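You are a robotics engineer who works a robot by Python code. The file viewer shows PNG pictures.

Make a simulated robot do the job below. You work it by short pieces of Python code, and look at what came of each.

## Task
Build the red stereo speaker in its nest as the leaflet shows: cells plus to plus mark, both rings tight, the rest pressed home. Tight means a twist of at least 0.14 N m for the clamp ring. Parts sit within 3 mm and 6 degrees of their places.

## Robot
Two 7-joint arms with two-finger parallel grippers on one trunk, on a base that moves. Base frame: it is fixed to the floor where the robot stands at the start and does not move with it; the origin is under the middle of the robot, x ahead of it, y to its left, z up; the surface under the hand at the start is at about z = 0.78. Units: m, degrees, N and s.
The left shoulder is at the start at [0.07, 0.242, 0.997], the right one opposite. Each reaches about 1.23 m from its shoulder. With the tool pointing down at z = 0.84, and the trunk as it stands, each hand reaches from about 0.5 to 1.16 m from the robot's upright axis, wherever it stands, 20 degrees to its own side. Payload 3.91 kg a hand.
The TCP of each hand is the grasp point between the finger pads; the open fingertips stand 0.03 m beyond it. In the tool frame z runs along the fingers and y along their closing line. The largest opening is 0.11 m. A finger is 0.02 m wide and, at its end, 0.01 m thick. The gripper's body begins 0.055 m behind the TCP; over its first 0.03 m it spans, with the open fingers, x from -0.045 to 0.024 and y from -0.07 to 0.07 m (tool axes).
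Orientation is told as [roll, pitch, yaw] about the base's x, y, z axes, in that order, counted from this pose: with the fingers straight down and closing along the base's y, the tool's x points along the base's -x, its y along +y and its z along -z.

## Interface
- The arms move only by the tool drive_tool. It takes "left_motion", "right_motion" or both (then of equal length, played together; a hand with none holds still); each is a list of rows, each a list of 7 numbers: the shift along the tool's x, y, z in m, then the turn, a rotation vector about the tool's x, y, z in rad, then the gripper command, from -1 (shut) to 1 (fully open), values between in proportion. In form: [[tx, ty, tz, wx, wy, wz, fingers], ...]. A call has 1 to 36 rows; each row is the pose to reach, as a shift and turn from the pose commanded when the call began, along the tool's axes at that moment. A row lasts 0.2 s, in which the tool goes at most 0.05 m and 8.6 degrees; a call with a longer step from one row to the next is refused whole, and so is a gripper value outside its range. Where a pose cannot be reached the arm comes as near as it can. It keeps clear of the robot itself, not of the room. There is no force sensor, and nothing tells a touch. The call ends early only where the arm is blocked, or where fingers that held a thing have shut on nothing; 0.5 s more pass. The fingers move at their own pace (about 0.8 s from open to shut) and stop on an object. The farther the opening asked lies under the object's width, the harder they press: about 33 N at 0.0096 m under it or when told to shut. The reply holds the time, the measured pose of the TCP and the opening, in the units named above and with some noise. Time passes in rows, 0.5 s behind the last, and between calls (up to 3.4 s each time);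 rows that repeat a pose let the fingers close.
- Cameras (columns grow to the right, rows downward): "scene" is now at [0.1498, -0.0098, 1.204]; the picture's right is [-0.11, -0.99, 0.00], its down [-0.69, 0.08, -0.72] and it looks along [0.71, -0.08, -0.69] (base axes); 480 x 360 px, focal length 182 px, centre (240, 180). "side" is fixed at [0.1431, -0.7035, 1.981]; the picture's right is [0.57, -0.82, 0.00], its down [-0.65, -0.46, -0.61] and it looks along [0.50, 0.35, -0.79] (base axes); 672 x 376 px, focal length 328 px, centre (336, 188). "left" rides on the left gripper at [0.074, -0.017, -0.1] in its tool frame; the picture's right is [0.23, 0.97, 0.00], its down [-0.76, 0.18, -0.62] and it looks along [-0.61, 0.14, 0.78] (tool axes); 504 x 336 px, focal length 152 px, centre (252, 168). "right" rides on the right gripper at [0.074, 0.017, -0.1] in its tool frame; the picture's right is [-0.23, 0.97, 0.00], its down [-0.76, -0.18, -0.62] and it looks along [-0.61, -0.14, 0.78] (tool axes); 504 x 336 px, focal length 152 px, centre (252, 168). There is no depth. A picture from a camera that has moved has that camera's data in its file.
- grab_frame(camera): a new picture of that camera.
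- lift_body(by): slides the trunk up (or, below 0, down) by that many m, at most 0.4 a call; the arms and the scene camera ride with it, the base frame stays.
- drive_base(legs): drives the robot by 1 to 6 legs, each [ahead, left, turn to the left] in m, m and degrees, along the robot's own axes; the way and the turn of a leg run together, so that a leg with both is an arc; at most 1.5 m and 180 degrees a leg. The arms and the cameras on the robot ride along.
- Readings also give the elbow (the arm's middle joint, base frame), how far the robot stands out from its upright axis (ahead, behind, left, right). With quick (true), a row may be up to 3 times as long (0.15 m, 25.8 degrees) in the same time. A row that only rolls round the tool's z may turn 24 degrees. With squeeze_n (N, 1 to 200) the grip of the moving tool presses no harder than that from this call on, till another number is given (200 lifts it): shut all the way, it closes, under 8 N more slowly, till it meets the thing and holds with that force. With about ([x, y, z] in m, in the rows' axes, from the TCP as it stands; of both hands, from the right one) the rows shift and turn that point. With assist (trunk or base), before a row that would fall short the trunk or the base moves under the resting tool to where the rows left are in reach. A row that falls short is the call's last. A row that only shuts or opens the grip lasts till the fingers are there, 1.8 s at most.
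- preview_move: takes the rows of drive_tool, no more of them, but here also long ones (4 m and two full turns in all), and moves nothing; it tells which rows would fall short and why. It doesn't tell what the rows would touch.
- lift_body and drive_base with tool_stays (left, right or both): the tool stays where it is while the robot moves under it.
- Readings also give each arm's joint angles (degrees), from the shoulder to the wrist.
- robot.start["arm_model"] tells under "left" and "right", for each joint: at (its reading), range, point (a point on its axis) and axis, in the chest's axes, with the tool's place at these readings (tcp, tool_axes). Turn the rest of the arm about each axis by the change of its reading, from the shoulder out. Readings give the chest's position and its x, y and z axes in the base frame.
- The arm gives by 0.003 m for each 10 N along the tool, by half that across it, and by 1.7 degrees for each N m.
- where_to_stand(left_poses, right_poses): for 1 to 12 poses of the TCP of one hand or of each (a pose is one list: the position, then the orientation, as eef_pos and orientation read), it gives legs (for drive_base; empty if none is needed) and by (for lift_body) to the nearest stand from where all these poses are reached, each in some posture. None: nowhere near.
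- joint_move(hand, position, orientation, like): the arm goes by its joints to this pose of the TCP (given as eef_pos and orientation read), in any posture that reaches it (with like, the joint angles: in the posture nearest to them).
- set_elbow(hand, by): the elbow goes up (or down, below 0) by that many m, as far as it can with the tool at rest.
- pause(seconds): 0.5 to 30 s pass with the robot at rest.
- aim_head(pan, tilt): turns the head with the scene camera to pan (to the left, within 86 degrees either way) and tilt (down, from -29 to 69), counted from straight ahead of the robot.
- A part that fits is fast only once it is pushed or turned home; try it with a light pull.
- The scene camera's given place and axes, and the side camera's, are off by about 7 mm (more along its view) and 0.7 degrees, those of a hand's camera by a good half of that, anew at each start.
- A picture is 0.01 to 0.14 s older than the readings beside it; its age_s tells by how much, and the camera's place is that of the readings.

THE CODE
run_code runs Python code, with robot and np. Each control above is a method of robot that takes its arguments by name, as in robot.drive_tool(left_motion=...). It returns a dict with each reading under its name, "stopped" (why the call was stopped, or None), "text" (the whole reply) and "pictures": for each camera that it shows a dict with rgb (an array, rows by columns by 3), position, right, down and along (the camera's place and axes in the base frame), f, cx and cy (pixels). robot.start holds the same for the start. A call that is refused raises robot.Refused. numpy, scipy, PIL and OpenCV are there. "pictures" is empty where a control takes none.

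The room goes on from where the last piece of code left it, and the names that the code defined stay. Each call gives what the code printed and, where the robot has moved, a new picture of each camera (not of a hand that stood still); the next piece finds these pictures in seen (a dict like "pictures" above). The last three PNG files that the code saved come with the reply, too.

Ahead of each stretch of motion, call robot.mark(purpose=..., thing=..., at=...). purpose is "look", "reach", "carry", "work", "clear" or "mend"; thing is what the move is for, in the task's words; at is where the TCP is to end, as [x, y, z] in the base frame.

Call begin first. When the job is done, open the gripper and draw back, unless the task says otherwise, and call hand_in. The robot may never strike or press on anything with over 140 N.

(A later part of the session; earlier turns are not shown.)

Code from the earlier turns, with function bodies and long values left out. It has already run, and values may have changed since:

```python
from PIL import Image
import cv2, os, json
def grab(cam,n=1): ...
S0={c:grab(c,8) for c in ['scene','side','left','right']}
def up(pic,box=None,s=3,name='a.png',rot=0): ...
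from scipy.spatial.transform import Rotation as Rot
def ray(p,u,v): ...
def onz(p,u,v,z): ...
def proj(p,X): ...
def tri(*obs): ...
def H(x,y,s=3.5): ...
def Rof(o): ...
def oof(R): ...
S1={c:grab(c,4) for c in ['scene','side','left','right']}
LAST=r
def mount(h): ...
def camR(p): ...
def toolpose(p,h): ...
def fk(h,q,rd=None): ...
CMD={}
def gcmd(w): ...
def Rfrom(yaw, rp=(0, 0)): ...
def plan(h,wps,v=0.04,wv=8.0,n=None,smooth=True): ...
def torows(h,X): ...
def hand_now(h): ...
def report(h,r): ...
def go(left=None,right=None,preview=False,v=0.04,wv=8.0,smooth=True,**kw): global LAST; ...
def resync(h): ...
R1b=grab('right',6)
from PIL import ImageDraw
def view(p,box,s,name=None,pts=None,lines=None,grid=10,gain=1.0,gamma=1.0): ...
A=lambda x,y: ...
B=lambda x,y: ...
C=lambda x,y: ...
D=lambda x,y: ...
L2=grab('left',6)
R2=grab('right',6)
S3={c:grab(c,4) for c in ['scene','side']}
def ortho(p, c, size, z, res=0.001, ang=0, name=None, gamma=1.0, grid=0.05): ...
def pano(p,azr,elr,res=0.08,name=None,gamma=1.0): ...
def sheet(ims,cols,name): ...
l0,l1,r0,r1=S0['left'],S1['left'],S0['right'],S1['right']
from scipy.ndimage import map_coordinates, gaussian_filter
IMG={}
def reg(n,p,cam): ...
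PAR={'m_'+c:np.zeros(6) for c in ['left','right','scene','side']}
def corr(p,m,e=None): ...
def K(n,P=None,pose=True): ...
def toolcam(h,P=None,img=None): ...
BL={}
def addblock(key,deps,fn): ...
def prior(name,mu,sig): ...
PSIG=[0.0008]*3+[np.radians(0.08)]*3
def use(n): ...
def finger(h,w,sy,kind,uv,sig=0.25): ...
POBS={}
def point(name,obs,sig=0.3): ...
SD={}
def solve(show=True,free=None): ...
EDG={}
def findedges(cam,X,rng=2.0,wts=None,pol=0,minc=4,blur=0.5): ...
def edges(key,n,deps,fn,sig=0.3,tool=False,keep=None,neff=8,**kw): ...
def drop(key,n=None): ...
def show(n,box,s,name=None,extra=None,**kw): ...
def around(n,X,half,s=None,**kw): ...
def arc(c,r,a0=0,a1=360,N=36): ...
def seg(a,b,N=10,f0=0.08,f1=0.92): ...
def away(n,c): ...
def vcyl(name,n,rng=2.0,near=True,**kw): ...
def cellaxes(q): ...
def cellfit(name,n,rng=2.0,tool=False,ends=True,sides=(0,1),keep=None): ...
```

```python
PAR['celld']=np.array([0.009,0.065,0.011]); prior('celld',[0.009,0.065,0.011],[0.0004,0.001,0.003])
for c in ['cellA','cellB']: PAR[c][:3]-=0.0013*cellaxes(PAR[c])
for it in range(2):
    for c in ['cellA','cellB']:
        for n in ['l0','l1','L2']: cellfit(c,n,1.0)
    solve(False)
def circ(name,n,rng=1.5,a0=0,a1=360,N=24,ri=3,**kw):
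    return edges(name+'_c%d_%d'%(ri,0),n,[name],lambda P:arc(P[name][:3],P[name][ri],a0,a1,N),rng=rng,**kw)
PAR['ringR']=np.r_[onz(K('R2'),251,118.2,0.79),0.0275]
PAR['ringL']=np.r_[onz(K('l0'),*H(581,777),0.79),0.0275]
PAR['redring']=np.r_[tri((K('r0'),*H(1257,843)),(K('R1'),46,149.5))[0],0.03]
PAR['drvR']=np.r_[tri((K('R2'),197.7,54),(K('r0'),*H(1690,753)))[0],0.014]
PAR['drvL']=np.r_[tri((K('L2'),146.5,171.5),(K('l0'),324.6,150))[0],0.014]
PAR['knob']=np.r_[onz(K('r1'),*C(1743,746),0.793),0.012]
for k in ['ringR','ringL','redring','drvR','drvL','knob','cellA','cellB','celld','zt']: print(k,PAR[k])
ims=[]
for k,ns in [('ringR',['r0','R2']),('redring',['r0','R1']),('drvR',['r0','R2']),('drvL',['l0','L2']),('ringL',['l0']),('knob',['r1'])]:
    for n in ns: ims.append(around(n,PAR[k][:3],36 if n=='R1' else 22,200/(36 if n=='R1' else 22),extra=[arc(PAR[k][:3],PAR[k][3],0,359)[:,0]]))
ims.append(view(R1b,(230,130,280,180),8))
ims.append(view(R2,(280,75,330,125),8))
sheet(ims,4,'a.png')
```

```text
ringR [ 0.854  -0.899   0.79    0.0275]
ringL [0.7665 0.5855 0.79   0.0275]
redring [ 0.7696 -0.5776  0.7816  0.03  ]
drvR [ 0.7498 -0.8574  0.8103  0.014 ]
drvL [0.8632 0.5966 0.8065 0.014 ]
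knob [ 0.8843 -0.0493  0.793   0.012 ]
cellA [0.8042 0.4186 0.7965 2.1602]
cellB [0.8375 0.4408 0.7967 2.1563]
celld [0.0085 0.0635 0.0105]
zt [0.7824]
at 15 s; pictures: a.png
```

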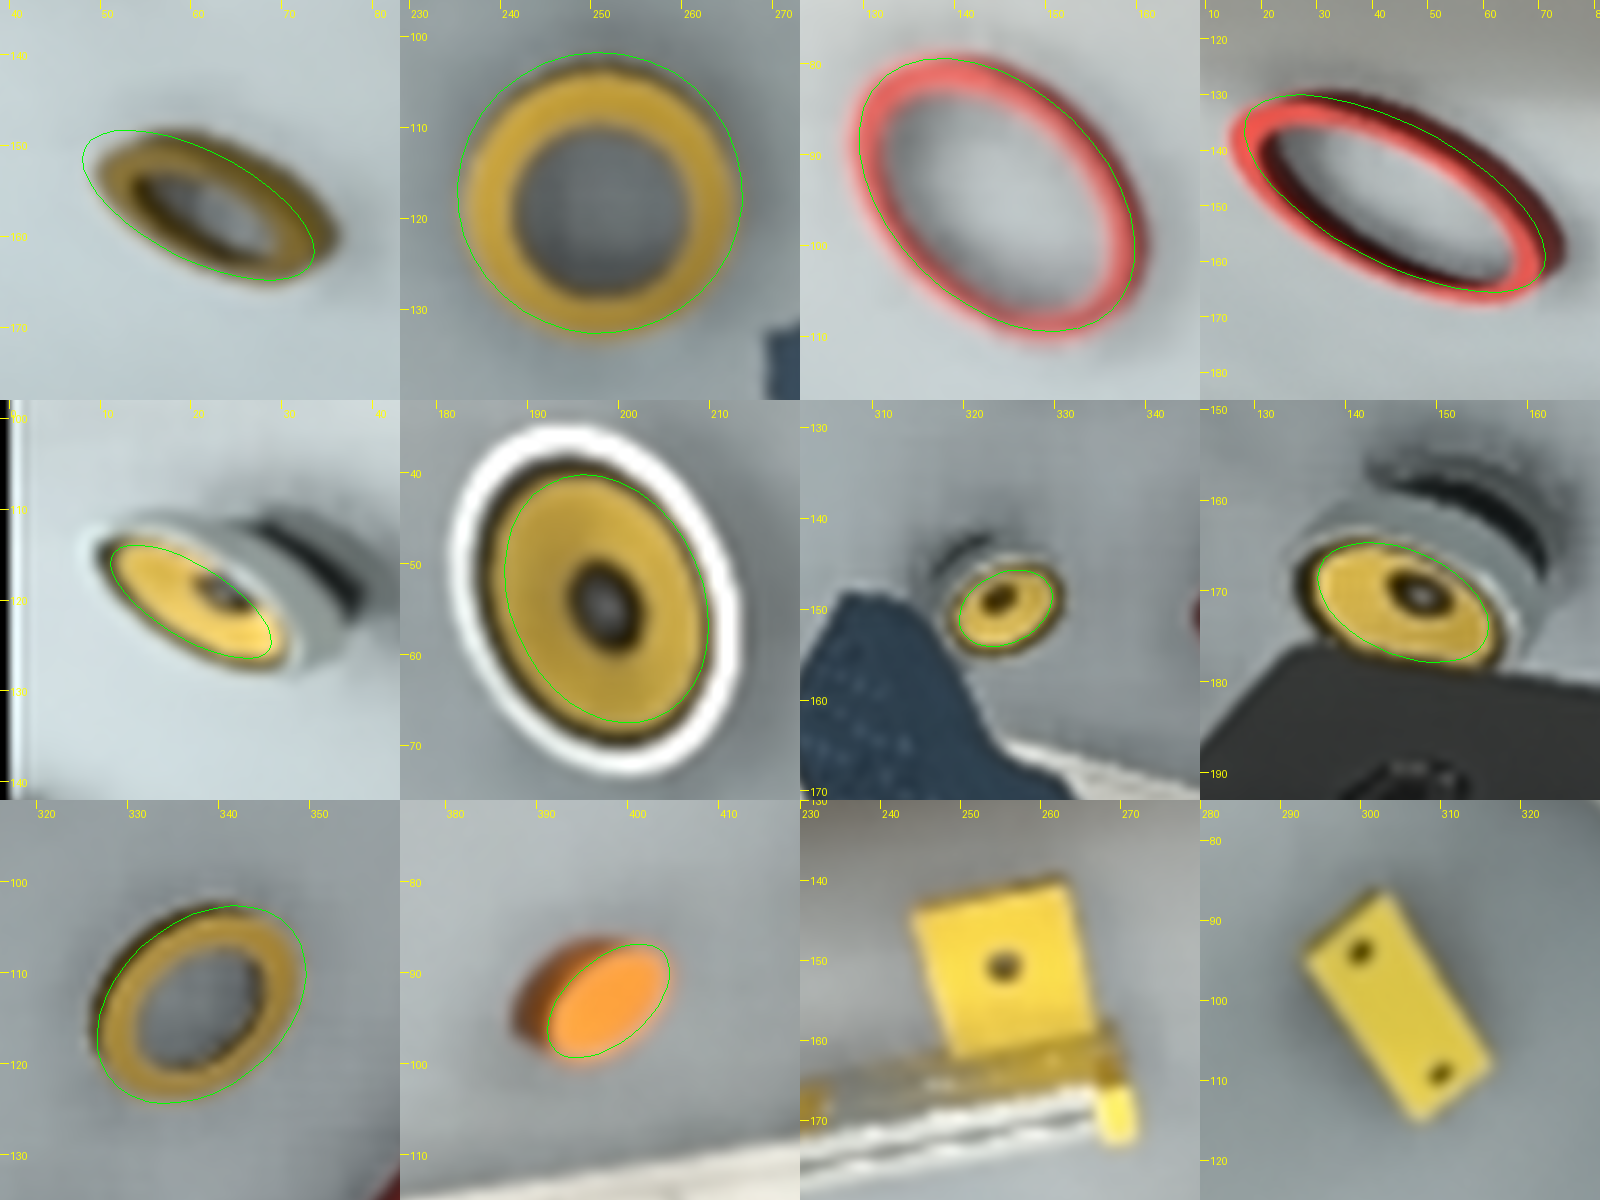

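```python
PAR['redring'][3]=0.032;PAR['redring'][2]=0.784;PAR['drvR'][3]=0.015;PAR['drvL'][3]=0.015;PAR['ringR'][3]=0.027;PAR['ringL'][3]=0.027
point('ytab',dict(R1=(255.5,150.9),r1=C(846,580)),0.3)
point('ytabc',dict(R1=(230+(908-800)/8,130+110/8),r1=C(772,541)),0.4)
point('ytabd',dict(R1=(230+(1067-800)/8,130+79/8),r1=C(892,489)),0.4)
# housing frame: H=[x,y,zfloor,angle]; local u along the long axis (toward -y, the board end), v toward +x
def HF(P,u,v,z):
    q=P['H'];a=q[3]; eu=np.array([np.sin(a),-np.cos(a),0]);ev=np.array([np.cos(a),np.sin(a),0]); return q[:3]+u*eu+v*ev+np.array([0,0,z])
def toH(X):
    q=PAR['H'];a=q[3];d=np.asarray(X)[:3]-q[:3]; return np.array([d[0]*np.sin(a)-d[1]*np.cos(a),d[0]*np.cos(a)+d[1]*np.sin(a),d[2]])
for it in range(3):
    g=[2,1.3,1.0][it]
    for n in ['r0','r1','R2']: vcyl('ringR',n,g); circ('drvR',n,g,wts=(1,0.5,-1),pol=1)
    for n in ['r0','r1','R1']: vcyl('redring',n,g)
    for n in ['l0','l1']: vcyl('ringL',n,g); circ('drvL',n,g,wts=(1,0.5,-1),pol=1)
    circ('drvL','L2',g,wts=(1,0.5,-1),pol=1,keep=lambda m:m[:,1]<175)
    addblock('same_ring',['ringL','ringR'],lambda P:(P['ringL'][2:4]-P['ringR'][2:4])/0.0002)
    addblock('same_drv',['drvL','drvR'],lambda P:(P['drvL'][2:4]-P['drvR'][2:4])/0.0002)
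    solve(it==2)
for k in ['ringR','ringL','redring','drvR','drvL','cellA','cellB','celld','zt','plus1','plus2','minus1','minus2']: print(k,PAR[k],SD[k])
print([(n,np.round(PAR['e_'+n][:3]*1000,1)) for n in IMG if 'e_'+n in PAR])
zf=np.mean([PAR[k][2] for k in ['plus1','plus2','minus1','minus2']])
pads=np.array([onz(K('R1'),*q,zf+0.001) for q in [A(1390,652),A(1408,800),B(357,650),B(352,797),B(524,648),B(510,796),B(1140,642),B(1095,788)]]);print(pads)
fl=np.array([onz(K('R1'),*q,zf) for q in [A(492,385),A(730,1035),B(1312,362),B(1098,1018)]]);print(fl)
d=pads[6:].mean(0)-pads[:2].mean(0)
PAR['H']=np.r_[fl.mean(0),-np.arctan2(d[0],d[1])];print(PAR['H'],np.degrees(PAR['H'][3]))
print(np.array([toH(x) for x in pads])*1000);print(np.array([toH(x) for x in fl])*1000)
```

```text
chi2 152.0 n 736
m_left [ 1.   1.7 -2.8] [-0.08 -0.02 -0.18] +- [0.3 0.5 0.6] [0.14 0.11 0.07]
m_right [ 2.6 -0.8  0.6] [-0.43 -0.03  0.21] +- [0.3 0.5 0.6] [0.17 0.11 0.07]
m_scene [0. 0. 0.] [0. 0. 0.] +- [ 6.  6. 10.] [0.6 0.6 0.6]
m_side [0. 0. 0.] [0. 0. 0.] +- [ 6.  6. 10.] [0.6 0.6 0.6]
big [(('e', 'redring_t', 'R1'), np.float64(-3.5))]
ringR [ 0.8561 -0.9028  0.7912  0.0251] [0.0009 0.0011 0.0012 0.0002]
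ringL [0.7668 0.5849 0.7913 0.0256] [0.0007 0.001  0.0012 0.0002]
redring [ 0.7698 -0.5746  0.7887  0.0299] [0.0007 0.0006 0.0012 0.0002]
drvR [ 0.749  -0.8595  0.8089  0.0142] [0.0008 0.001  0.0011 0.0001]
drvL [0.8621 0.5946 0.8088 0.0141] [0.0008 0.0011 0.0011 0.0001]
cellA [0.8043 0.4187 0.7961 2.1607] [0.0006 0.0007 0.0012 0.0061]
cellB [0.8375 0.4409 0.7964 2.1568] [0.0007 0.0007 0.0012 0.0061]
celld [0.0085 0.0635 0.0105] [0.0001 0.0003 0.0002]
zt [0.7809] [0.0011]
plus1 [ 0.7233 -0.2232  0.7952] [0.0008 0.0009 0.0023]
plus2 [ 0.7184 -0.2937  0.795 ] [0.0008 0.0006 0.0018]
minus1 [ 0.7253 -0.1944  0.7944] [0.0009 0.0012 0.0024]
minus2 [ 0.7204 -0.2652  0.7943] [0.0008 0.0007 0.002 ]
[('l0', array([-0.3, -0.1, -0.4])), ('l1', array([-0.1, -0.2,  0.3])), ('L2', array([ 0.4,  0.3, -0.5])), ('r0', array([-0.1,  0.3, -0. ])), ('r1', array([-0.5,  0.2,  0.2])), ('R1', array([ 0.3, -0.4,  0.5])), ('R2', array([ 0.3, -0.1, -0. ]))]
[[ 0.6906 -0.3056  0.7957]
 [ 0.7023 -0.3066  0.7957]
 [ 0.6947 -0.2503  0.7957]
 [ 0.7064 -0.2507  0.7957]
 [ 0.6957 -0.2353  0.7957]
 [ 0.7074 -0.2358  0.7957]
 [ 0.6994 -0.1801  0.7957]
 [ 0.7109 -0.1809  0.7957]]
[[ 0.6665 -0.3762  0.7947]
 [ 0.7183 -0.3807  0.7947]
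 [ 0.6806 -0.1712  0.7947]
 [ 0.7324 -0.1741  0.7947]]
[ 0.6994 -0.2756  0.7947 -0.069 ] -3.9555241075417
[[ 30.597   -6.7454   1.    ]
 [ 30.702    5.0244   1.    ]
 [-24.8981  -6.5162   1.    ]
 [-25.3342   5.1715   1.    ]
 [-39.9118  -6.5648   1.    ]
 [-40.2391   5.1938   1.    ]
 [-95.2429  -6.6394   1.    ]
 [-95.2884   4.9184   1.    ]]
[[ 102.6631  -25.8877    0.    ]
 [ 103.612    26.021     0.    ]
 [-102.8074  -26.0383    0.    ]
 [-103.4676   25.905     0.    ]]
at 15 s; pictures: none, as the robot has not moved
```

```python
def resync(h,quiet=True):
    t,R=hand_now(h); c=CMD[h]
    z0=np.array([0,0,-1.]); z=R[:,2]; ax=np.cross(z0,z); s=np.linalg.norm(ax); rv=ax/(s+1e-12)*np.arctan2(s,z0@z)
    o=oof(Rot.from_rotvec(-rv).as_matrix()@R); y=c['yaw']+((o[2]-c['yaw']+180)%360-180)
    CMD[h]=dict(p=t,R=R,yaw=y,rp=np.degrees(rv[:2]),w=c['w'])
def snap(n,cam,k=4): return reg(n,grab(cam,k),cam)
resync('left')
tg=PAR['cellA'][:3]+[0,0,0.0252]
robot.mark(purpose='reach',thing='first cell',at=tg.tolist())
r=go(left=[dict(p=tg+[0,0,0.035],yaw=123.7,rp=(0,0)),dict(p=tg,v=0.02)])
snap('L3','left')
for it in range(2):
    cellfit('cellA','L3',[2,1][it],keep=lambda m:m[:,1]<130); vcyl('magnet','L3',2)
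    cellfit('cellB','L3',[2,1][it],keep=lambda m:(m[:,1]<128)|(m[:,0]<205))
    solve(it==1)
print(PAR['cellA'],PAR['celld'],PAR['e_L3'])
def intool(X,n):
    t,R=toolpose(IMG[n],IMG[n]['cam']); return (np.asarray(X)[:3]-t-PAR.get('e_'+n,np.zeros(6))[:3])@R
print(intool(PAR['cellA'],'L3'))
show('L3',[170,70,330,210],8,'a.png')
```

```text
left tcp [0.8056 0.4195 0.8194] err mm [ 1.3  0.8 -1.9] read err [ 1.6 -0.4 -2.5] rot err [ 0.26 -0.03  0.24] yaw 123.7 w 0.0332 
   q [79.9, 78.1, -89.3, 94.0, -93.1, 80.5, -39.9] elbow [0.3159, 0.5185, 1.0956] t 16.5
chi2 194.3 n 807
m_left [ 1.1  1.6 -2.8] [-0.11 -0.05 -0.2 ] +- [0.3 0.5 0.6] [0.13 0.11 0.07]
m_right [ 2.6 -0.9  0.5] [-0.45 -0.03  0.21] +- [0.3 0.5 0.6] [0.17 0.11 0.07]
m_scene [0. 0. 0.] [0. 0. 0.] +- [ 6.  6. 10.] [0.6 0.6 0.6]
m_side [0. 0. 0.] [0. 0. 0.] +- [ 6.  6. 10.] [0.6 0.6 0.6]
big [(('e', 'redring_t', 'R1'), np.float64(-3.5))]
[0.8045 0.4185 0.7956 2.1648] [0.0087 0.0635 0.0104] [-0.0001  0.0004  0.0001  0.0009 -0.0001  0.0007]
[0.0007 0.0016 0.0239]
at 16 s; pictures: scene, left, side, a.png
```

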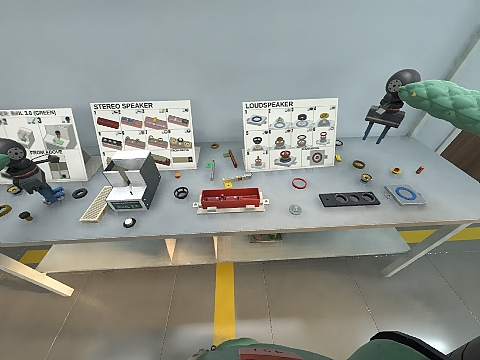

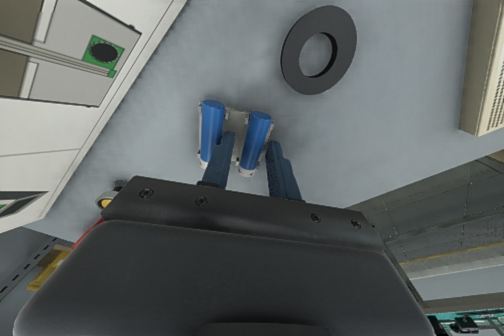

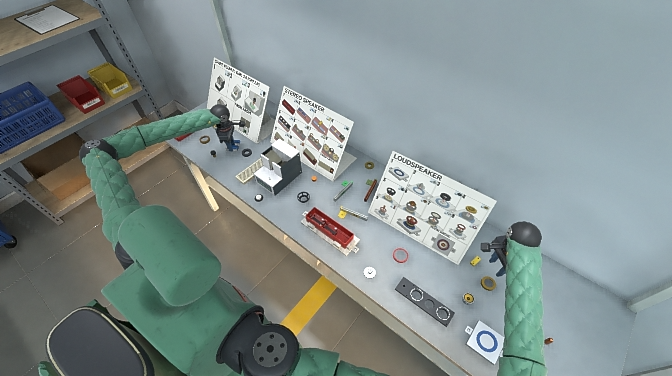

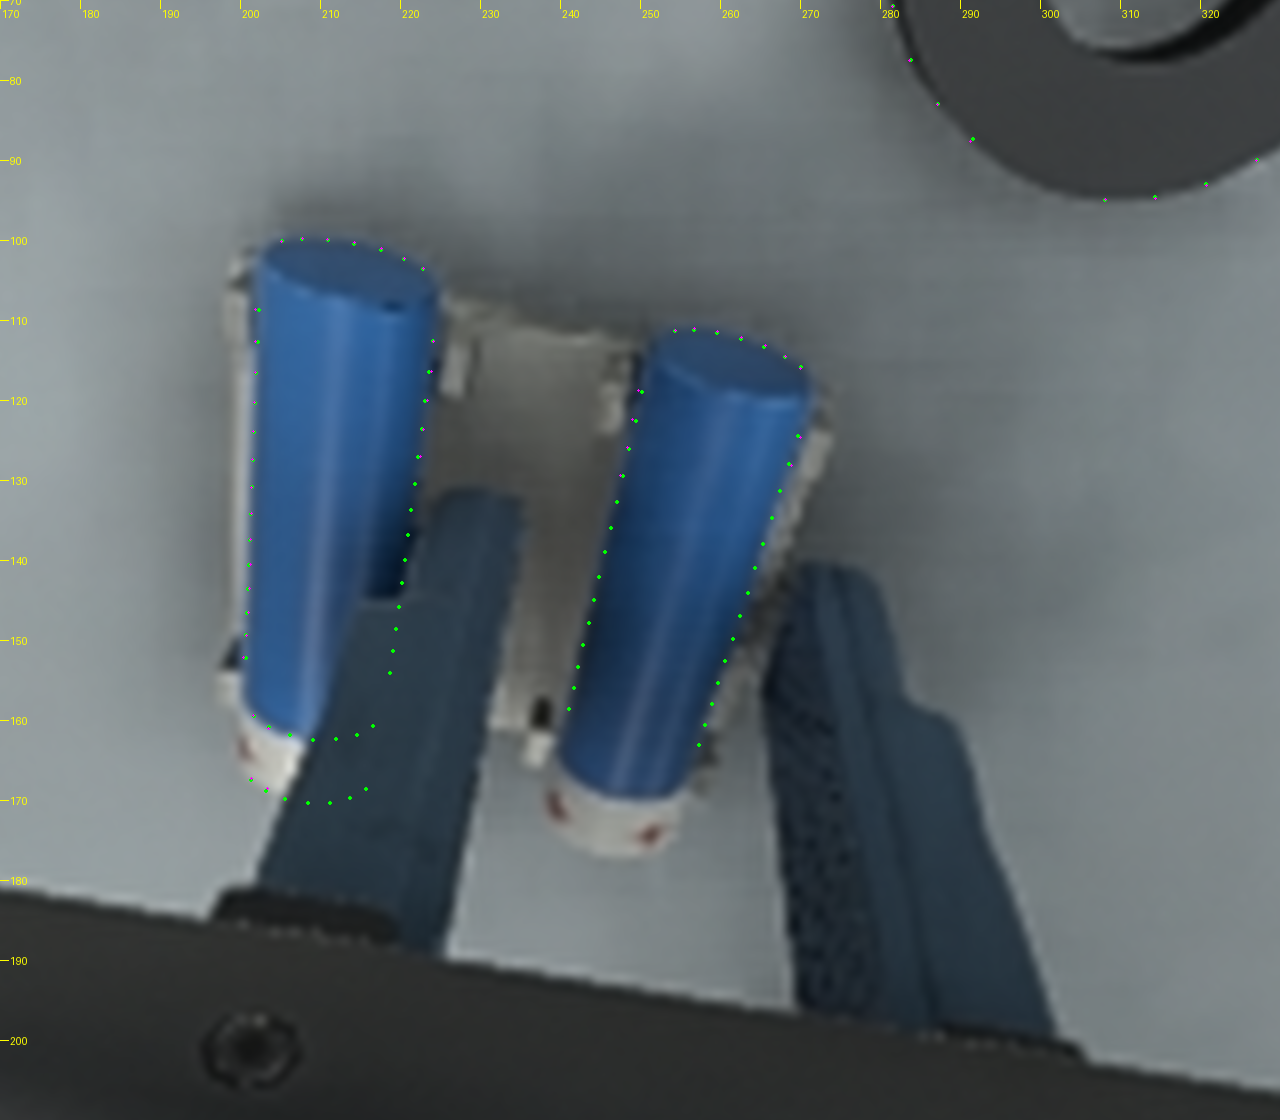

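```python
def grip(h,w,d=(0,0,0),**kw):
    global LAST
    c=CMD[h]; dd=c['R'].T@np.array(d,float); rows=[]
    if np.any(d): rows.append([*map(float,dd),0,0,0,gcmd(w)])
    rows.append([*map(float,dd),0,0,0,gcmd(w)])
    r=robot.drive_tool(**{h+'_motion':rows},**kw); LAST=r
    if r['stopped']: print('STOPPED',r['stopped'])
    c['p']=c['p']+d;c['w']=w; report(h,r); return r
r=grip('left',0,(-0.0012,-0.0008,0.0005))
assert 0.013<r['left_width']<0.02
robot.mark(purpose='look',thing='green board, behind the leaflets (first cell in hand)',at=[1.04,0.40,1.10])
W=[dict(d=[0,0,0.03],v=0.02),dict(p=[0.86,0.41,1.02],yaw=143),dict(p=[1.04,0.40,1.10],yaw=172)]
go(left=W,preview=True)
r=go(left=W)
snap('L4','left'); view(K('L4'),(0,0,504,336),3.5,'a.png',grid=20)
```

```text
left tcp [0.8041 0.4195 0.8205] err mm [ 1.1  1.6 -1.3] read err [ 0.3 -0.  -2.3] rot err [ 0.26 -0.05  0.24] yaw 123.7 w 0.017 
   q [80.0, 78.3, -89.3, 94.2, -93.1, 80.7, -39.8] elbow [0.3126, 0.5162, 1.0947] t 16.9
13 rows: every row is in reach
left tcp [1.0404 0.401  1.0998] err mm [ 0.4  1.  -0.2] read err [ 0.9  1.9 -0.5] rot err [ 0.28 -0.45  0.36] yaw 172.0 w 0.0168 
   q [98.8, 49.9, -83.8, 52.6, -93.7, 102.8, -5.1] elbow [0.5447, 0.3864, 1.1828] t 20.6
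at 21 s; pictures: scene, left, side, a.png
```

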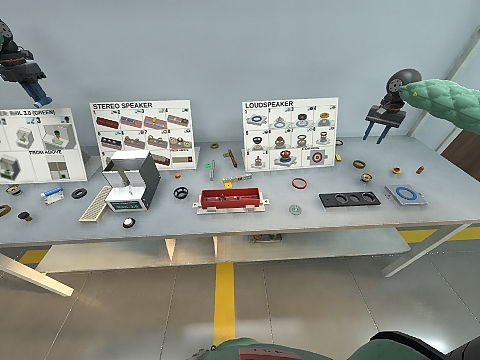

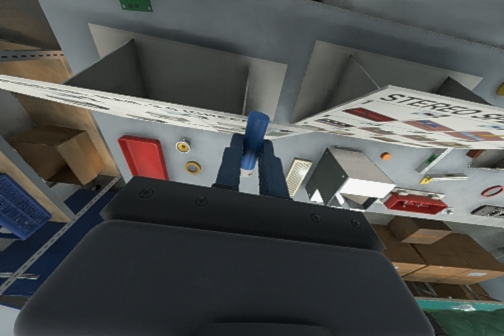

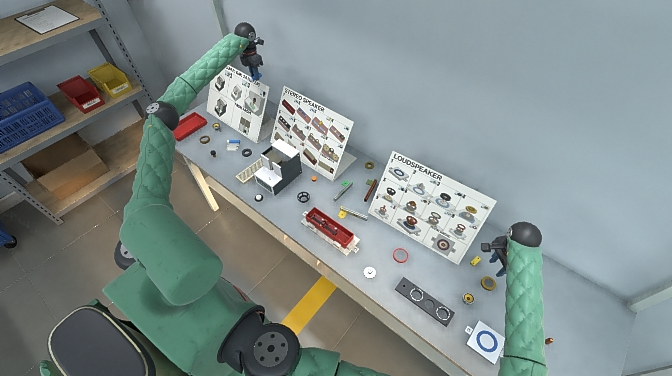

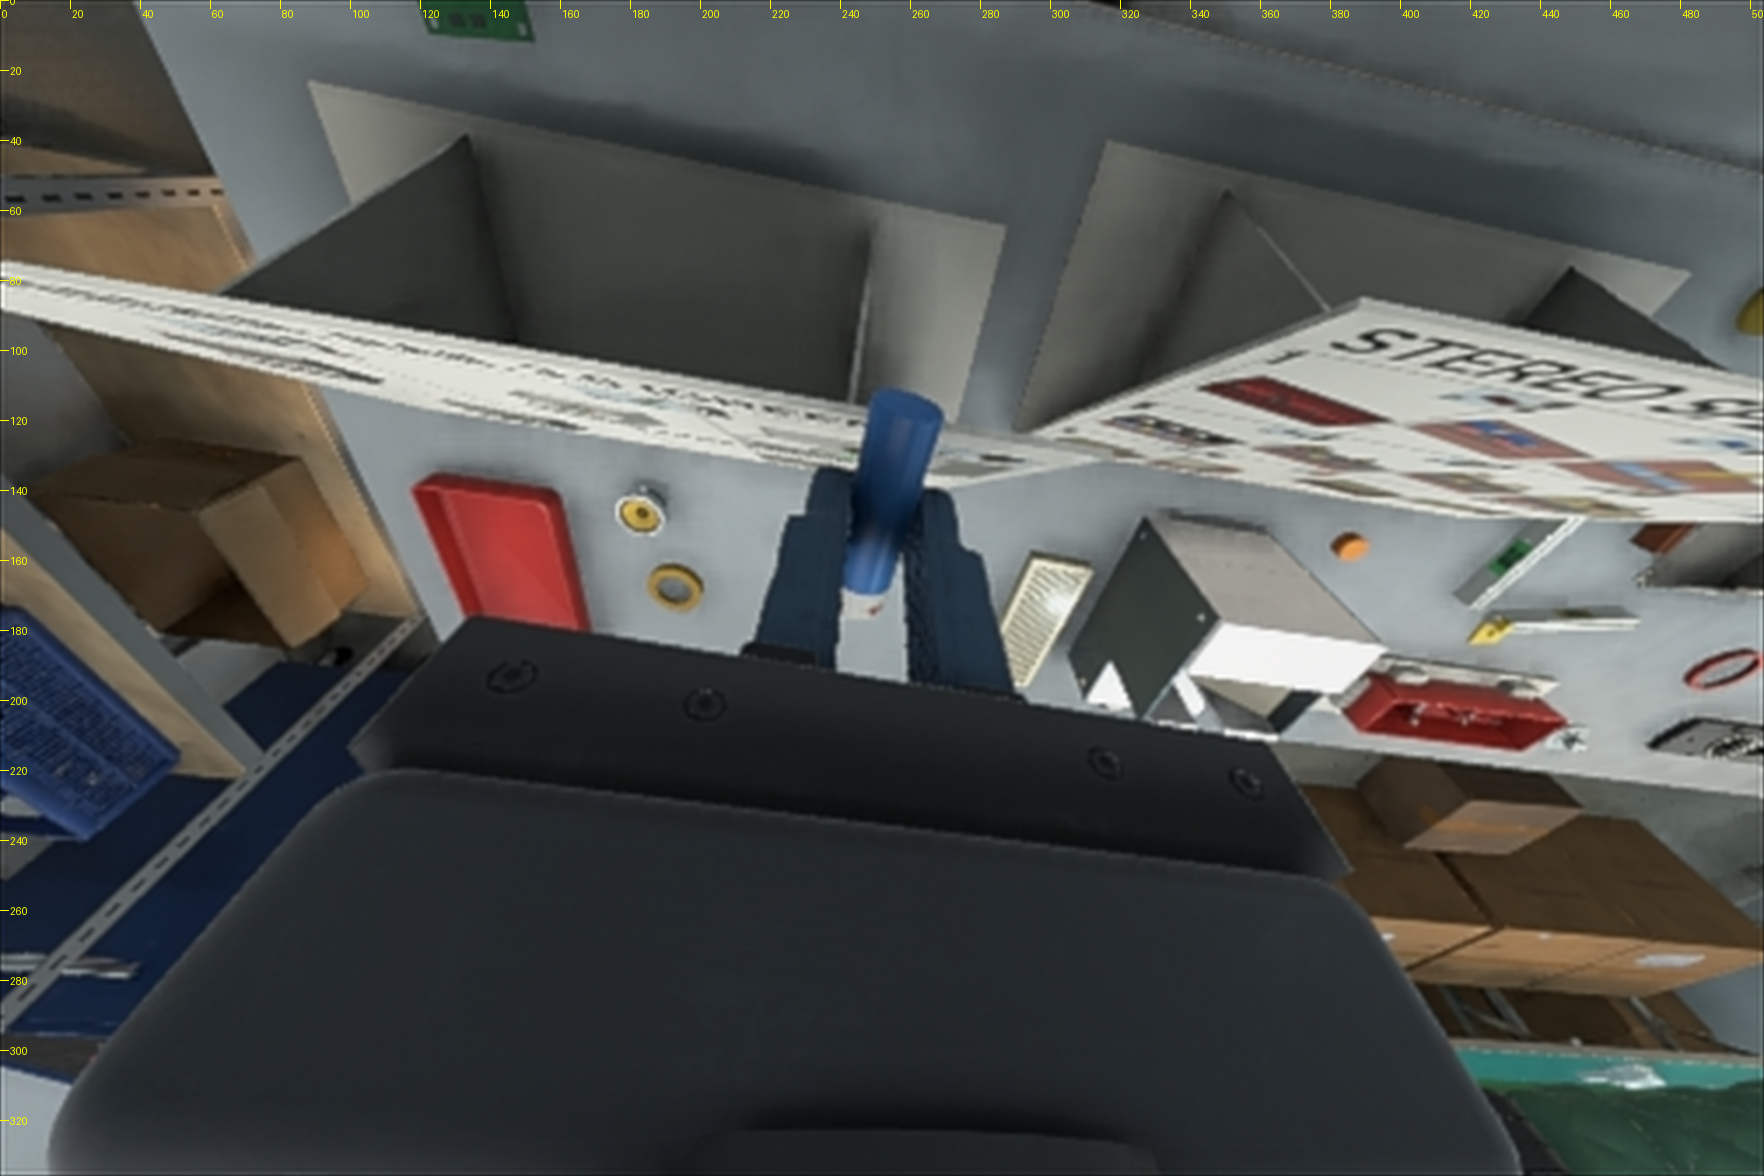

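```python
k=K('L4')
for q in [(428,32),(535,41)]: print('board',onz(k,q[0]/3.5,q[1]/3.5,0.783))
for q in [(308,80),(1005,227),(1106,141),(1691,272)]: print('foot',onz(k,q[0]/3.5,q[1]/3.5,0.784))
for q in [(1085,0),(1760,172),(145,0),(420,620)]: print('edge',onz(k,q[0]/3.5,q[1]/3.5,0.781))
def heldcell(name,n,init=(0,0,0.0245,np.pi,0)):
    PAR[name]=np.array(init,float); prior(name,init,[0.01,0.0005,0.0007,0.02,0.01])
    for it in range(3):
        cellfit(name,n,[2,1.2,1][it],tool=True,keep=lambda m:(m[:,1]<134)|((m[:,1]>160)&(m[:,0]>241)&(m[:,0]<254)))
        solve(False,free=[name])
    print(name,PAR[name][:3]*1000,np.degrees(PAR[name][3:]))
heldcell('hA','L4')
sheet([show('L4',[215,100,295,190],9),view(k,(105,0,175,40),12,gamma=0.6)],2,'a.png')
bay1=HF(PAR,-0.0677,-0.0005,0.010); bay2=HF(PAR,0.0027,-0.0005,0.010); print(bay1,bay2)
W=[dict(p=[0.86,0.20,1.05],yaw=205),dict(p=[0.73,-0.10,0.97],yaw=250),dict(p=[bay2[0],bay2[1],0.885],yaw=266)]
X=go(left=W,preview=True)
```

```text
board [1.1508 0.666  0.783 ]
board [1.1529 0.6079 0.783 ]
foot [1.1238 0.7428 0.784 ]
foot [1.0943 0.3269 0.784 ]
foot [1.1425 0.2767 0.784 ]
foot [ 1.1152 -0.1409  0.784 ]
edge [1.1981 0.3078 0.781 ]
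edge [ 1.168 -0.132  0.781]
edge [1.1487 0.816  0.781 ]
edge [0.691  0.8637 0.781 ]
hA [ 0.165  -0.1851 24.2933] [180.6355   0.1025]
[ 0.7036 -0.208   0.8047] [ 0.6988 -0.2782  0.8047]
24 rows: every row is in reach
at 21 s; pictures: scene, side, a.png
```

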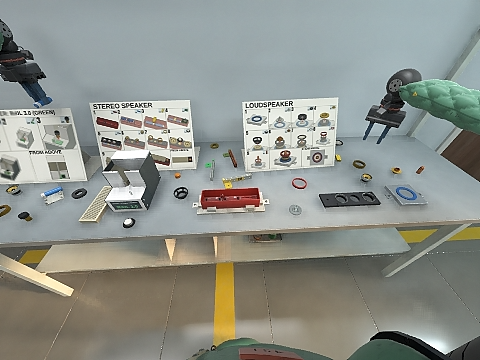

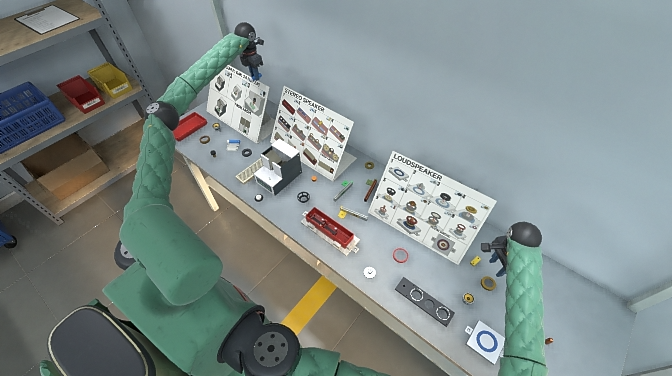

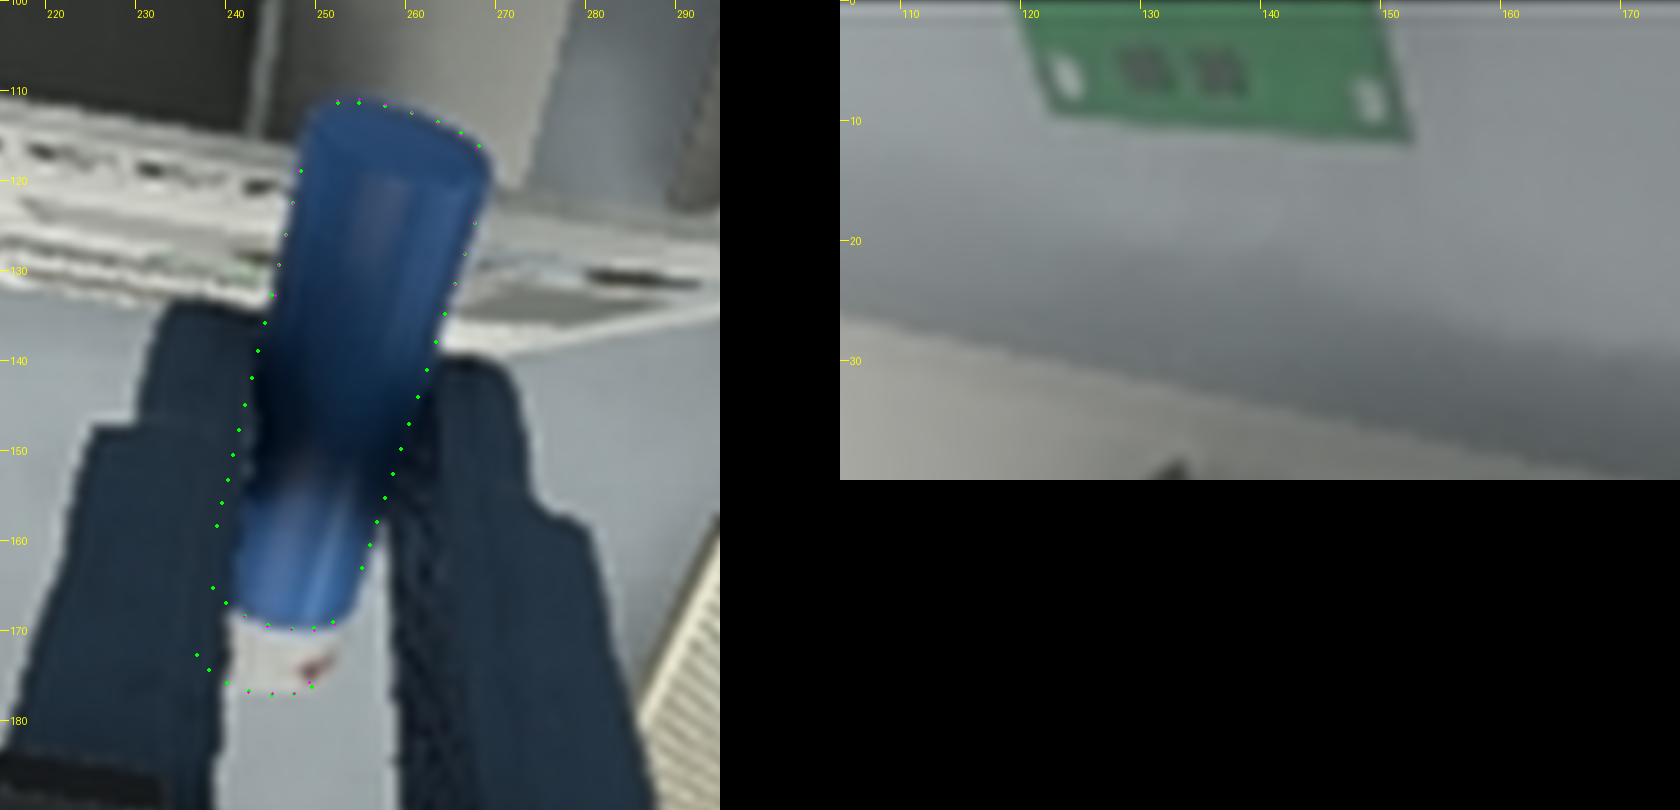

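```python
robot.mark(purpose='carry',thing='first cell',at=[float(bay2[0]),float(bay2[1]),0.829])
W=[dict(p=[0.86,0.20,1.05],yaw=205),dict(p=[0.73,-0.12,0.97],yaw=250),dict(p=[bay2[0],bay2[1],0.872],yaw=266)]
r=go(left=W)
snap('L5','left',6)
def rect(P,u0,u1,v0,v1,z): return np.array([HF(P,u,v,z) for u,v in [(u0,v0),(u1,v0),(u1,v1),(u0,v1),(u0,v0)]])
hl=[rect(PAR,-0.025,0.0306,-0.0066,0.005,0.001),rect(PAR,-0.0952,-0.040,-0.0066,0.005,0.001),(rect(PAR,-0.103,0.103,-0.026,0.026,0),1),(rect(PAR,-0.103,0.103,-0.026,0.026,0.038),1)]
view(K('L5'),(170,10,340,210),7,'a.png',lines=hl,gamma=0.8)
view(K('L5'),(205,35,305,155),12,'b.png',gamma=0.7)
```

```text
STOPPED stopped in row 23 (left hand): the held thing left the tool; the commanded pose is now the measured one 
 time_s: 25.7
left_eef_pos: [0.7057, -0.2543, 0.8899]
left_orientation: [0.0, 0.3, -96.0]
left_width: 0.0001
left_joint angles: [85.4, 31.4, -89.3, 120.1, -94.7, 90.6, 172.7]
left_elbow: [0.6477, 0.247, 1.0841]
right_eef_pos: [0.8402, -0.8802, 0.953]
right_orientation: [-0.1, 0.0, -44.9]
right_width: 0.0399
right_joint angles: [79.5, 74.3, -73.7, 93.5, -92.8, 96.0, -116.6]
right_elbow: [0.3466, -0.9978, 1.0985]
left joints allow a turn about the tool's z of: [340.0, 0.0]
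trunk travel left (down, up): [-0.566, 0.374]
robot x, y, heading: [0.1014, -0.2478, -0.2]
stands out: [0.798, 0.27, 0.564, 0.836]
chest position: [0.108, -0.249, 1.1208]
chest axes: [[1.0, -0.0007, -0.0087], [0.0007, 1.0, 0.0032], [0.0087, -0.0032, 1.0]]
head pan, tilt: [-6.5, 43.4]
stopped in row 23 (left hand): the held thing left the tool; the commanded pose is now the measured one
left tcp [ 0.7061 -0.2541  0.8901] err mm [ 7.4 24.2 18.1] read err [ 6.9 23.9 17.9] rot err [ 0.24 -0.02 -1.97] yaw 266.0 w 0.0001 
   q [85.4, 31.4, -89.3, 120.1, -94.7, 90.6, 172.7] elbow [0.6477, 0.247, 1.0841] t 25.7
at 26 s; pictures: scene, left, side, a.png, b.png
```

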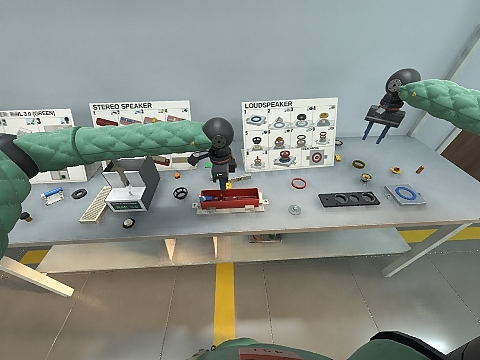

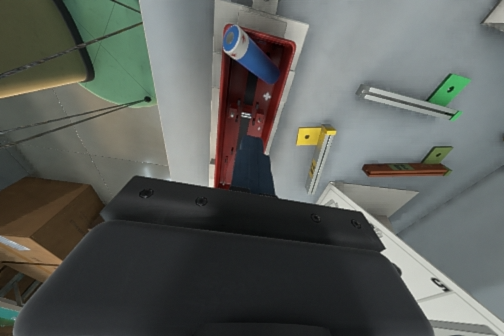

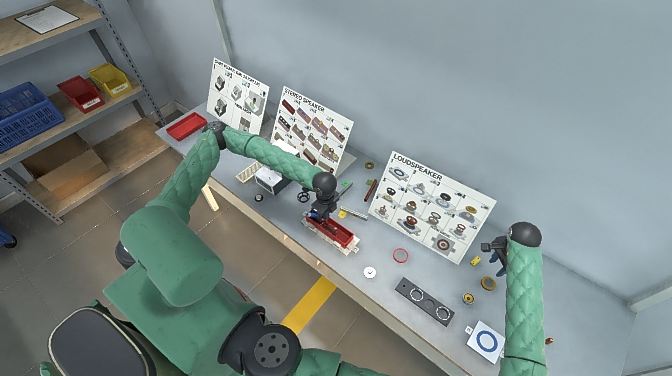

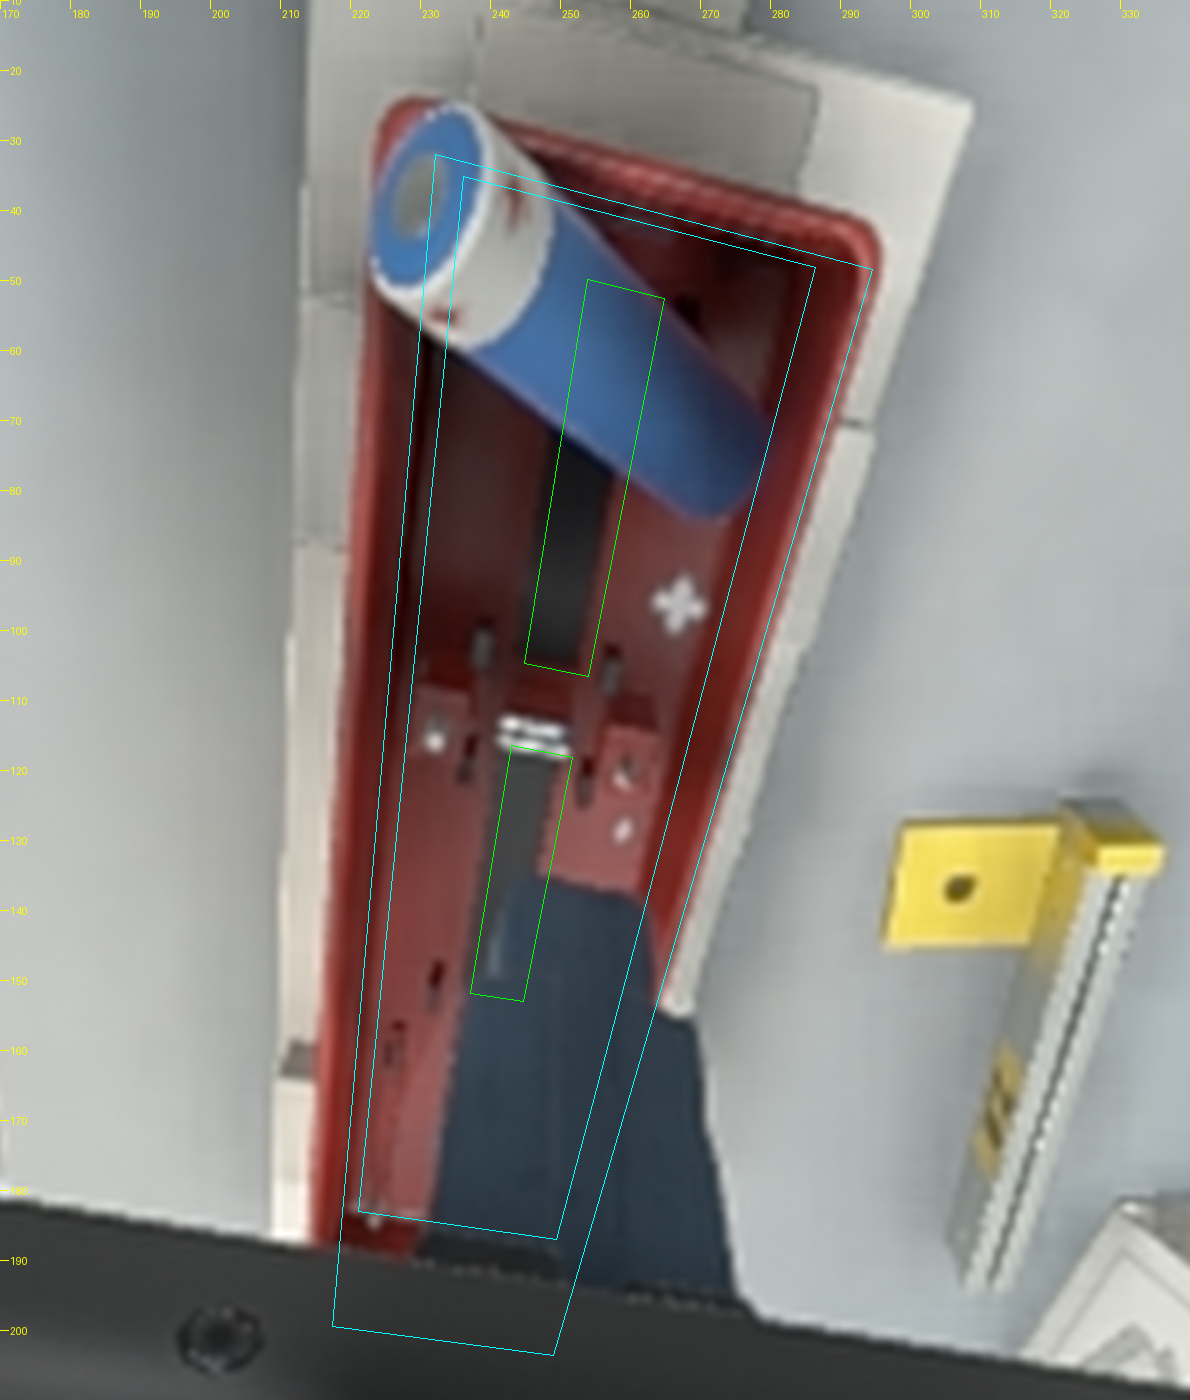

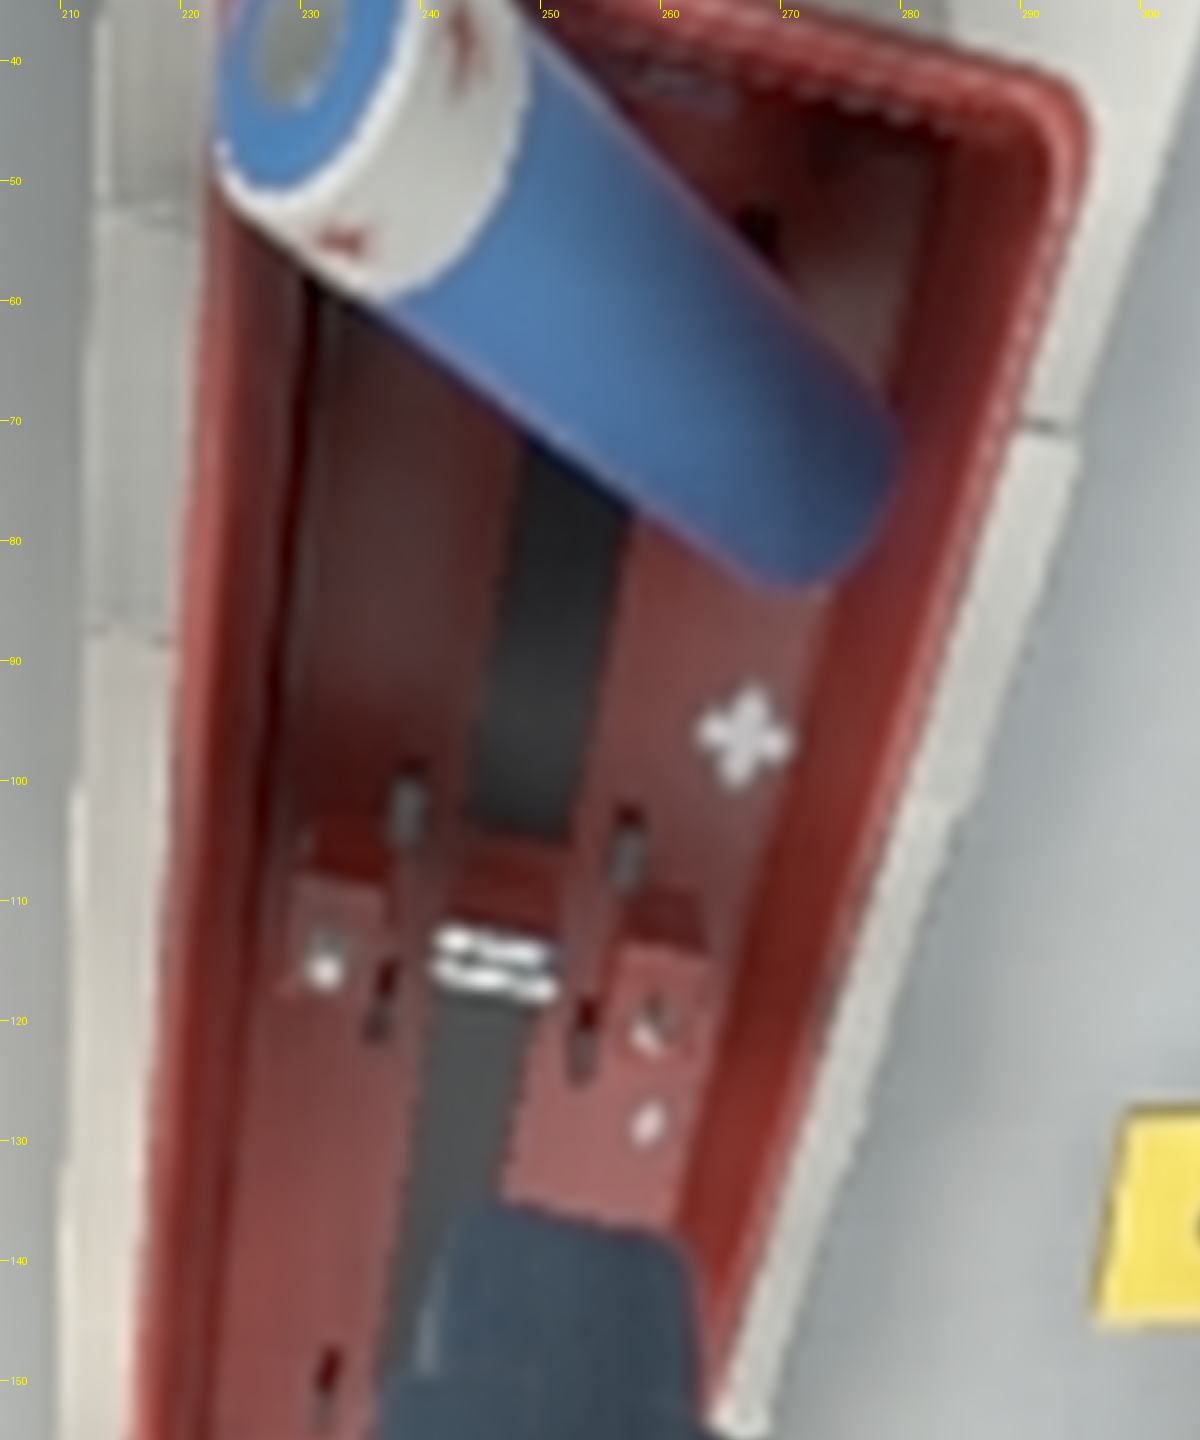

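```python
resync('left')
E=lambda x,y:(205+x/12,35+y/12)
point('plus1',dict(L5=E(745,737)),0.25);point('minus2',dict(L5=E(650,1125)),0.25);point('ytab',dict(L5=(307.0,136.9)))
for n,a,b in [('pinN',E(325,973),B(507,527)),('pinF',E(650,1032),B(458,986)),('p1pN',E(406,812),B(590,584)),('p1pF',E(626,858),B(540,874)),('p2mN',E(377,1026),B(334,586)),('p2mF',E(580,1067),B(320,873)),('c1p',E(492,945),B(479,750)),('c2m',E(494,979),B(442,752))]:
    point(n,dict(L5=a,R1=b),0.4)
solve()
PAR['Hd']=np.array([0.106,0.029,0.040,-0.0677,0.0027,0.0277,0.006]) # outer half length, half width, rim height, bay centres, pad half length, half width
prior('Hd',PAR['Hd'],[0.003,0.003,0.005,0.003,0.003,0.002,0.001])
PAR['H'][:3]=PAR['H'][:3]+(PAR['plus1']+PAR['minus2'])/2-np.array([0.72185,-0.2442,0.79475])
addblock('floor',['H','plus1','plus2','minus1','minus2'],lambda P:np.array([P[k][2]-P['H'][2]-0.0003 for k in ['plus1','plus2','minus1','minus2']])/0.0002)
def hseg(key,n,f,N=12,f0=0.08,f1=0.92,**kw):
    return edges('H_'+key,n,['H','Hd'],lambda P:seg(HF(P,*f(P['Hd'])[0]),HF(P,*f(P['Hd'])[1]),N,f0,f1),**kw)
def rimfit(n,which='NFLR',**kw):
    F=dict(N=lambda d:((-d[0],-d[1],d[2]),(d[0],-d[1],d[2])),F=lambda d:((d[0],d[1],d[2]),(-d[0],d[1],d[2])),L=lambda d:((-d[0],d[1],d[2]),(-d[0],-d[1],d[2])),R=lambda d:((d[0],-d[1],d[2]),(d[0],d[1],d[2])))
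    for w in which: hseg('rim'+w,n,F[w],20 if w in 'NF' else 8,*((0.05,0.95) if w in 'NF' else (0.15,0.85)),wts=(1,-0.5,-0.5),pol=-1,**kw)
def padfit(n,which,**kw):
    for b,w in which:
        i=2+b
        F=dict(N=lambda d,i=i:((d[i]-d[5],-d[6],0.001),(d[i]+d[5],-d[6],0.001)),F=lambda d,i=i:((d[i]+d[5],d[6],0.001),(d[i]-d[5],d[6],0.001)),L=lambda d,i=i:((d[i]-d[5],d[6],0.001),(d[i]-d[5],-d[6],0.001)),R=lambda d,i=i:((d[i]+d[5],-d[6],0.001),(d[i]+d[5],d[6],0.001)))
        hseg('pad%d%s'%(b,w),n,F[w],10 if w in 'NF' else 3,*((0.08,0.92) if w in 'NF' else (0.25,0.75)),wts=(1,-0.5,-0.5),pol=1,neff=4,**kw)
for it in range(3):
    g=[3,2,1.2][it]
    rimfit('R1',rng=g); rimfit('r1','FR',rng=g); rimfit('L5','NFL',rng=g,keep=lambda m:((m[:,1]>58)&(m[:,1]<183)&(m[:,0]<230))|((m[:,0]>250)&(m[:,1]<148)))
    padfit('R1',[(b,w) for b in (1,2) for w in 'NFLR'],rng=g)
    padfit('L5',[(1,'N'),(1,'F'),(1,'R'),(2,'N'),(2,'F')],rng=g,keep=lambda m:((m[:,1]>81)&(m[:,1]<108))|((m[:,1]>120)&(m[:,1]<133)))
    solve(it==2)
print(PAR['H'],np.degrees(PAR['H'][3]),SD['H'],PAR['Hd']*1000,PAR['zt'],PAR['e_L5'],PAR['e_R1'])
for n in ['pinN','pinF','p1pN','p1pF','p2mN','p2mF','c1p','c2m','plus1','minus1','plus2','minus2']: print(n,toH(PAR[n])*1000)
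sheet([show('L5',[190,10,320,200],5),show('R1',[90,20,400,130],4)],2,'a.png')
```

```text
chi2 215.0 n 845
m_left [ 1.1  1.6 -2.9] [-0.11 -0.04 -0.2 ] +- [0.3 0.4 0.5] [0.13 0.11 0.07]
m_right [ 2.6 -0.7  0.5] [-0.36 -0.01  0.19] +- [0.3 0.5 0.5] [0.16 0.11 0.06]
m_scene [0. 0. 0.] [0. 0. 0.] +- [ 6.  6. 10.] [0.6 0.6 0.6]
m_side [0. 0. 0.] [0. 0. 0.] +- [ 6.  6. 10.] [0.6 0.6 0.6]
big [(('e', 'redring_t', 'R1'), np.float64(-3.6)), ('same_ring', np.float64(2.7))]
chi2 300.7 n 923
m_left [ 1.2  1.7 -2.7] [-0.09 -0.09 -0.2 ] +- [0.3 0.4 0.5] [0.13 0.1  0.07]
m_right [2.8 0.5 0.8] [ 0.13 -0.09  0.11] +- [0.3 0.4 0.5] [0.13 0.1  0.06]
m_scene [0. 0. 0.] [0. 0. 0.] +- [ 6.  6. 10.] [0.6 0.6 0.6]
m_side [0. 0. 0.] [0. 0. 0.] +- [ 6.  6. 10.] [0.6 0.6 0.6]
big [(('e', 'redring_t', 'R1'), np.float64(-4.2)), ('same_ring', np.float64(2.9)), ('prior_Hd', np.float64(3.5))]
[ 0.697  -0.2757  0.7951 -0.0684] -3.9212072830116504 [0.0005 0.0005 0.0012 0.0014] [105.469   26.823   35.8518 -66.2543   2.5201  28.348    9.508 ] [0.7807] [ 0.0004 -0.0005 -0.0002 -0.0005  0.     -0.0002] [-0.0008 -0.0001  0.0006 -0.0003  0.0008  0.0012]
pinN [-32.6898 -15.9722  27.8752]
pinF [-32.8214  15.6497  27.4883]
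p1pN [-43.4106 -11.2784  10.0413]
p1pF [-42.8166  11.0419   8.1622]
p2mN [-21.8731 -11.2978  10.9273]
p2mF [-21.9881  10.2915  11.6567]
c1p [-34.4191  -0.3908  16.686 ]
c2m [-31.2473  -0.0733  16.8181]
plus1 [-54.377   20.8516   0.263 ]
minus1 [-82.8303  20.7431   0.2525]
plus2 [16.39   20.7981  0.2741]
minus2 [-12.1017  20.7517   0.2425]
at 26 s; pictures: none, as the robot has not moved
```

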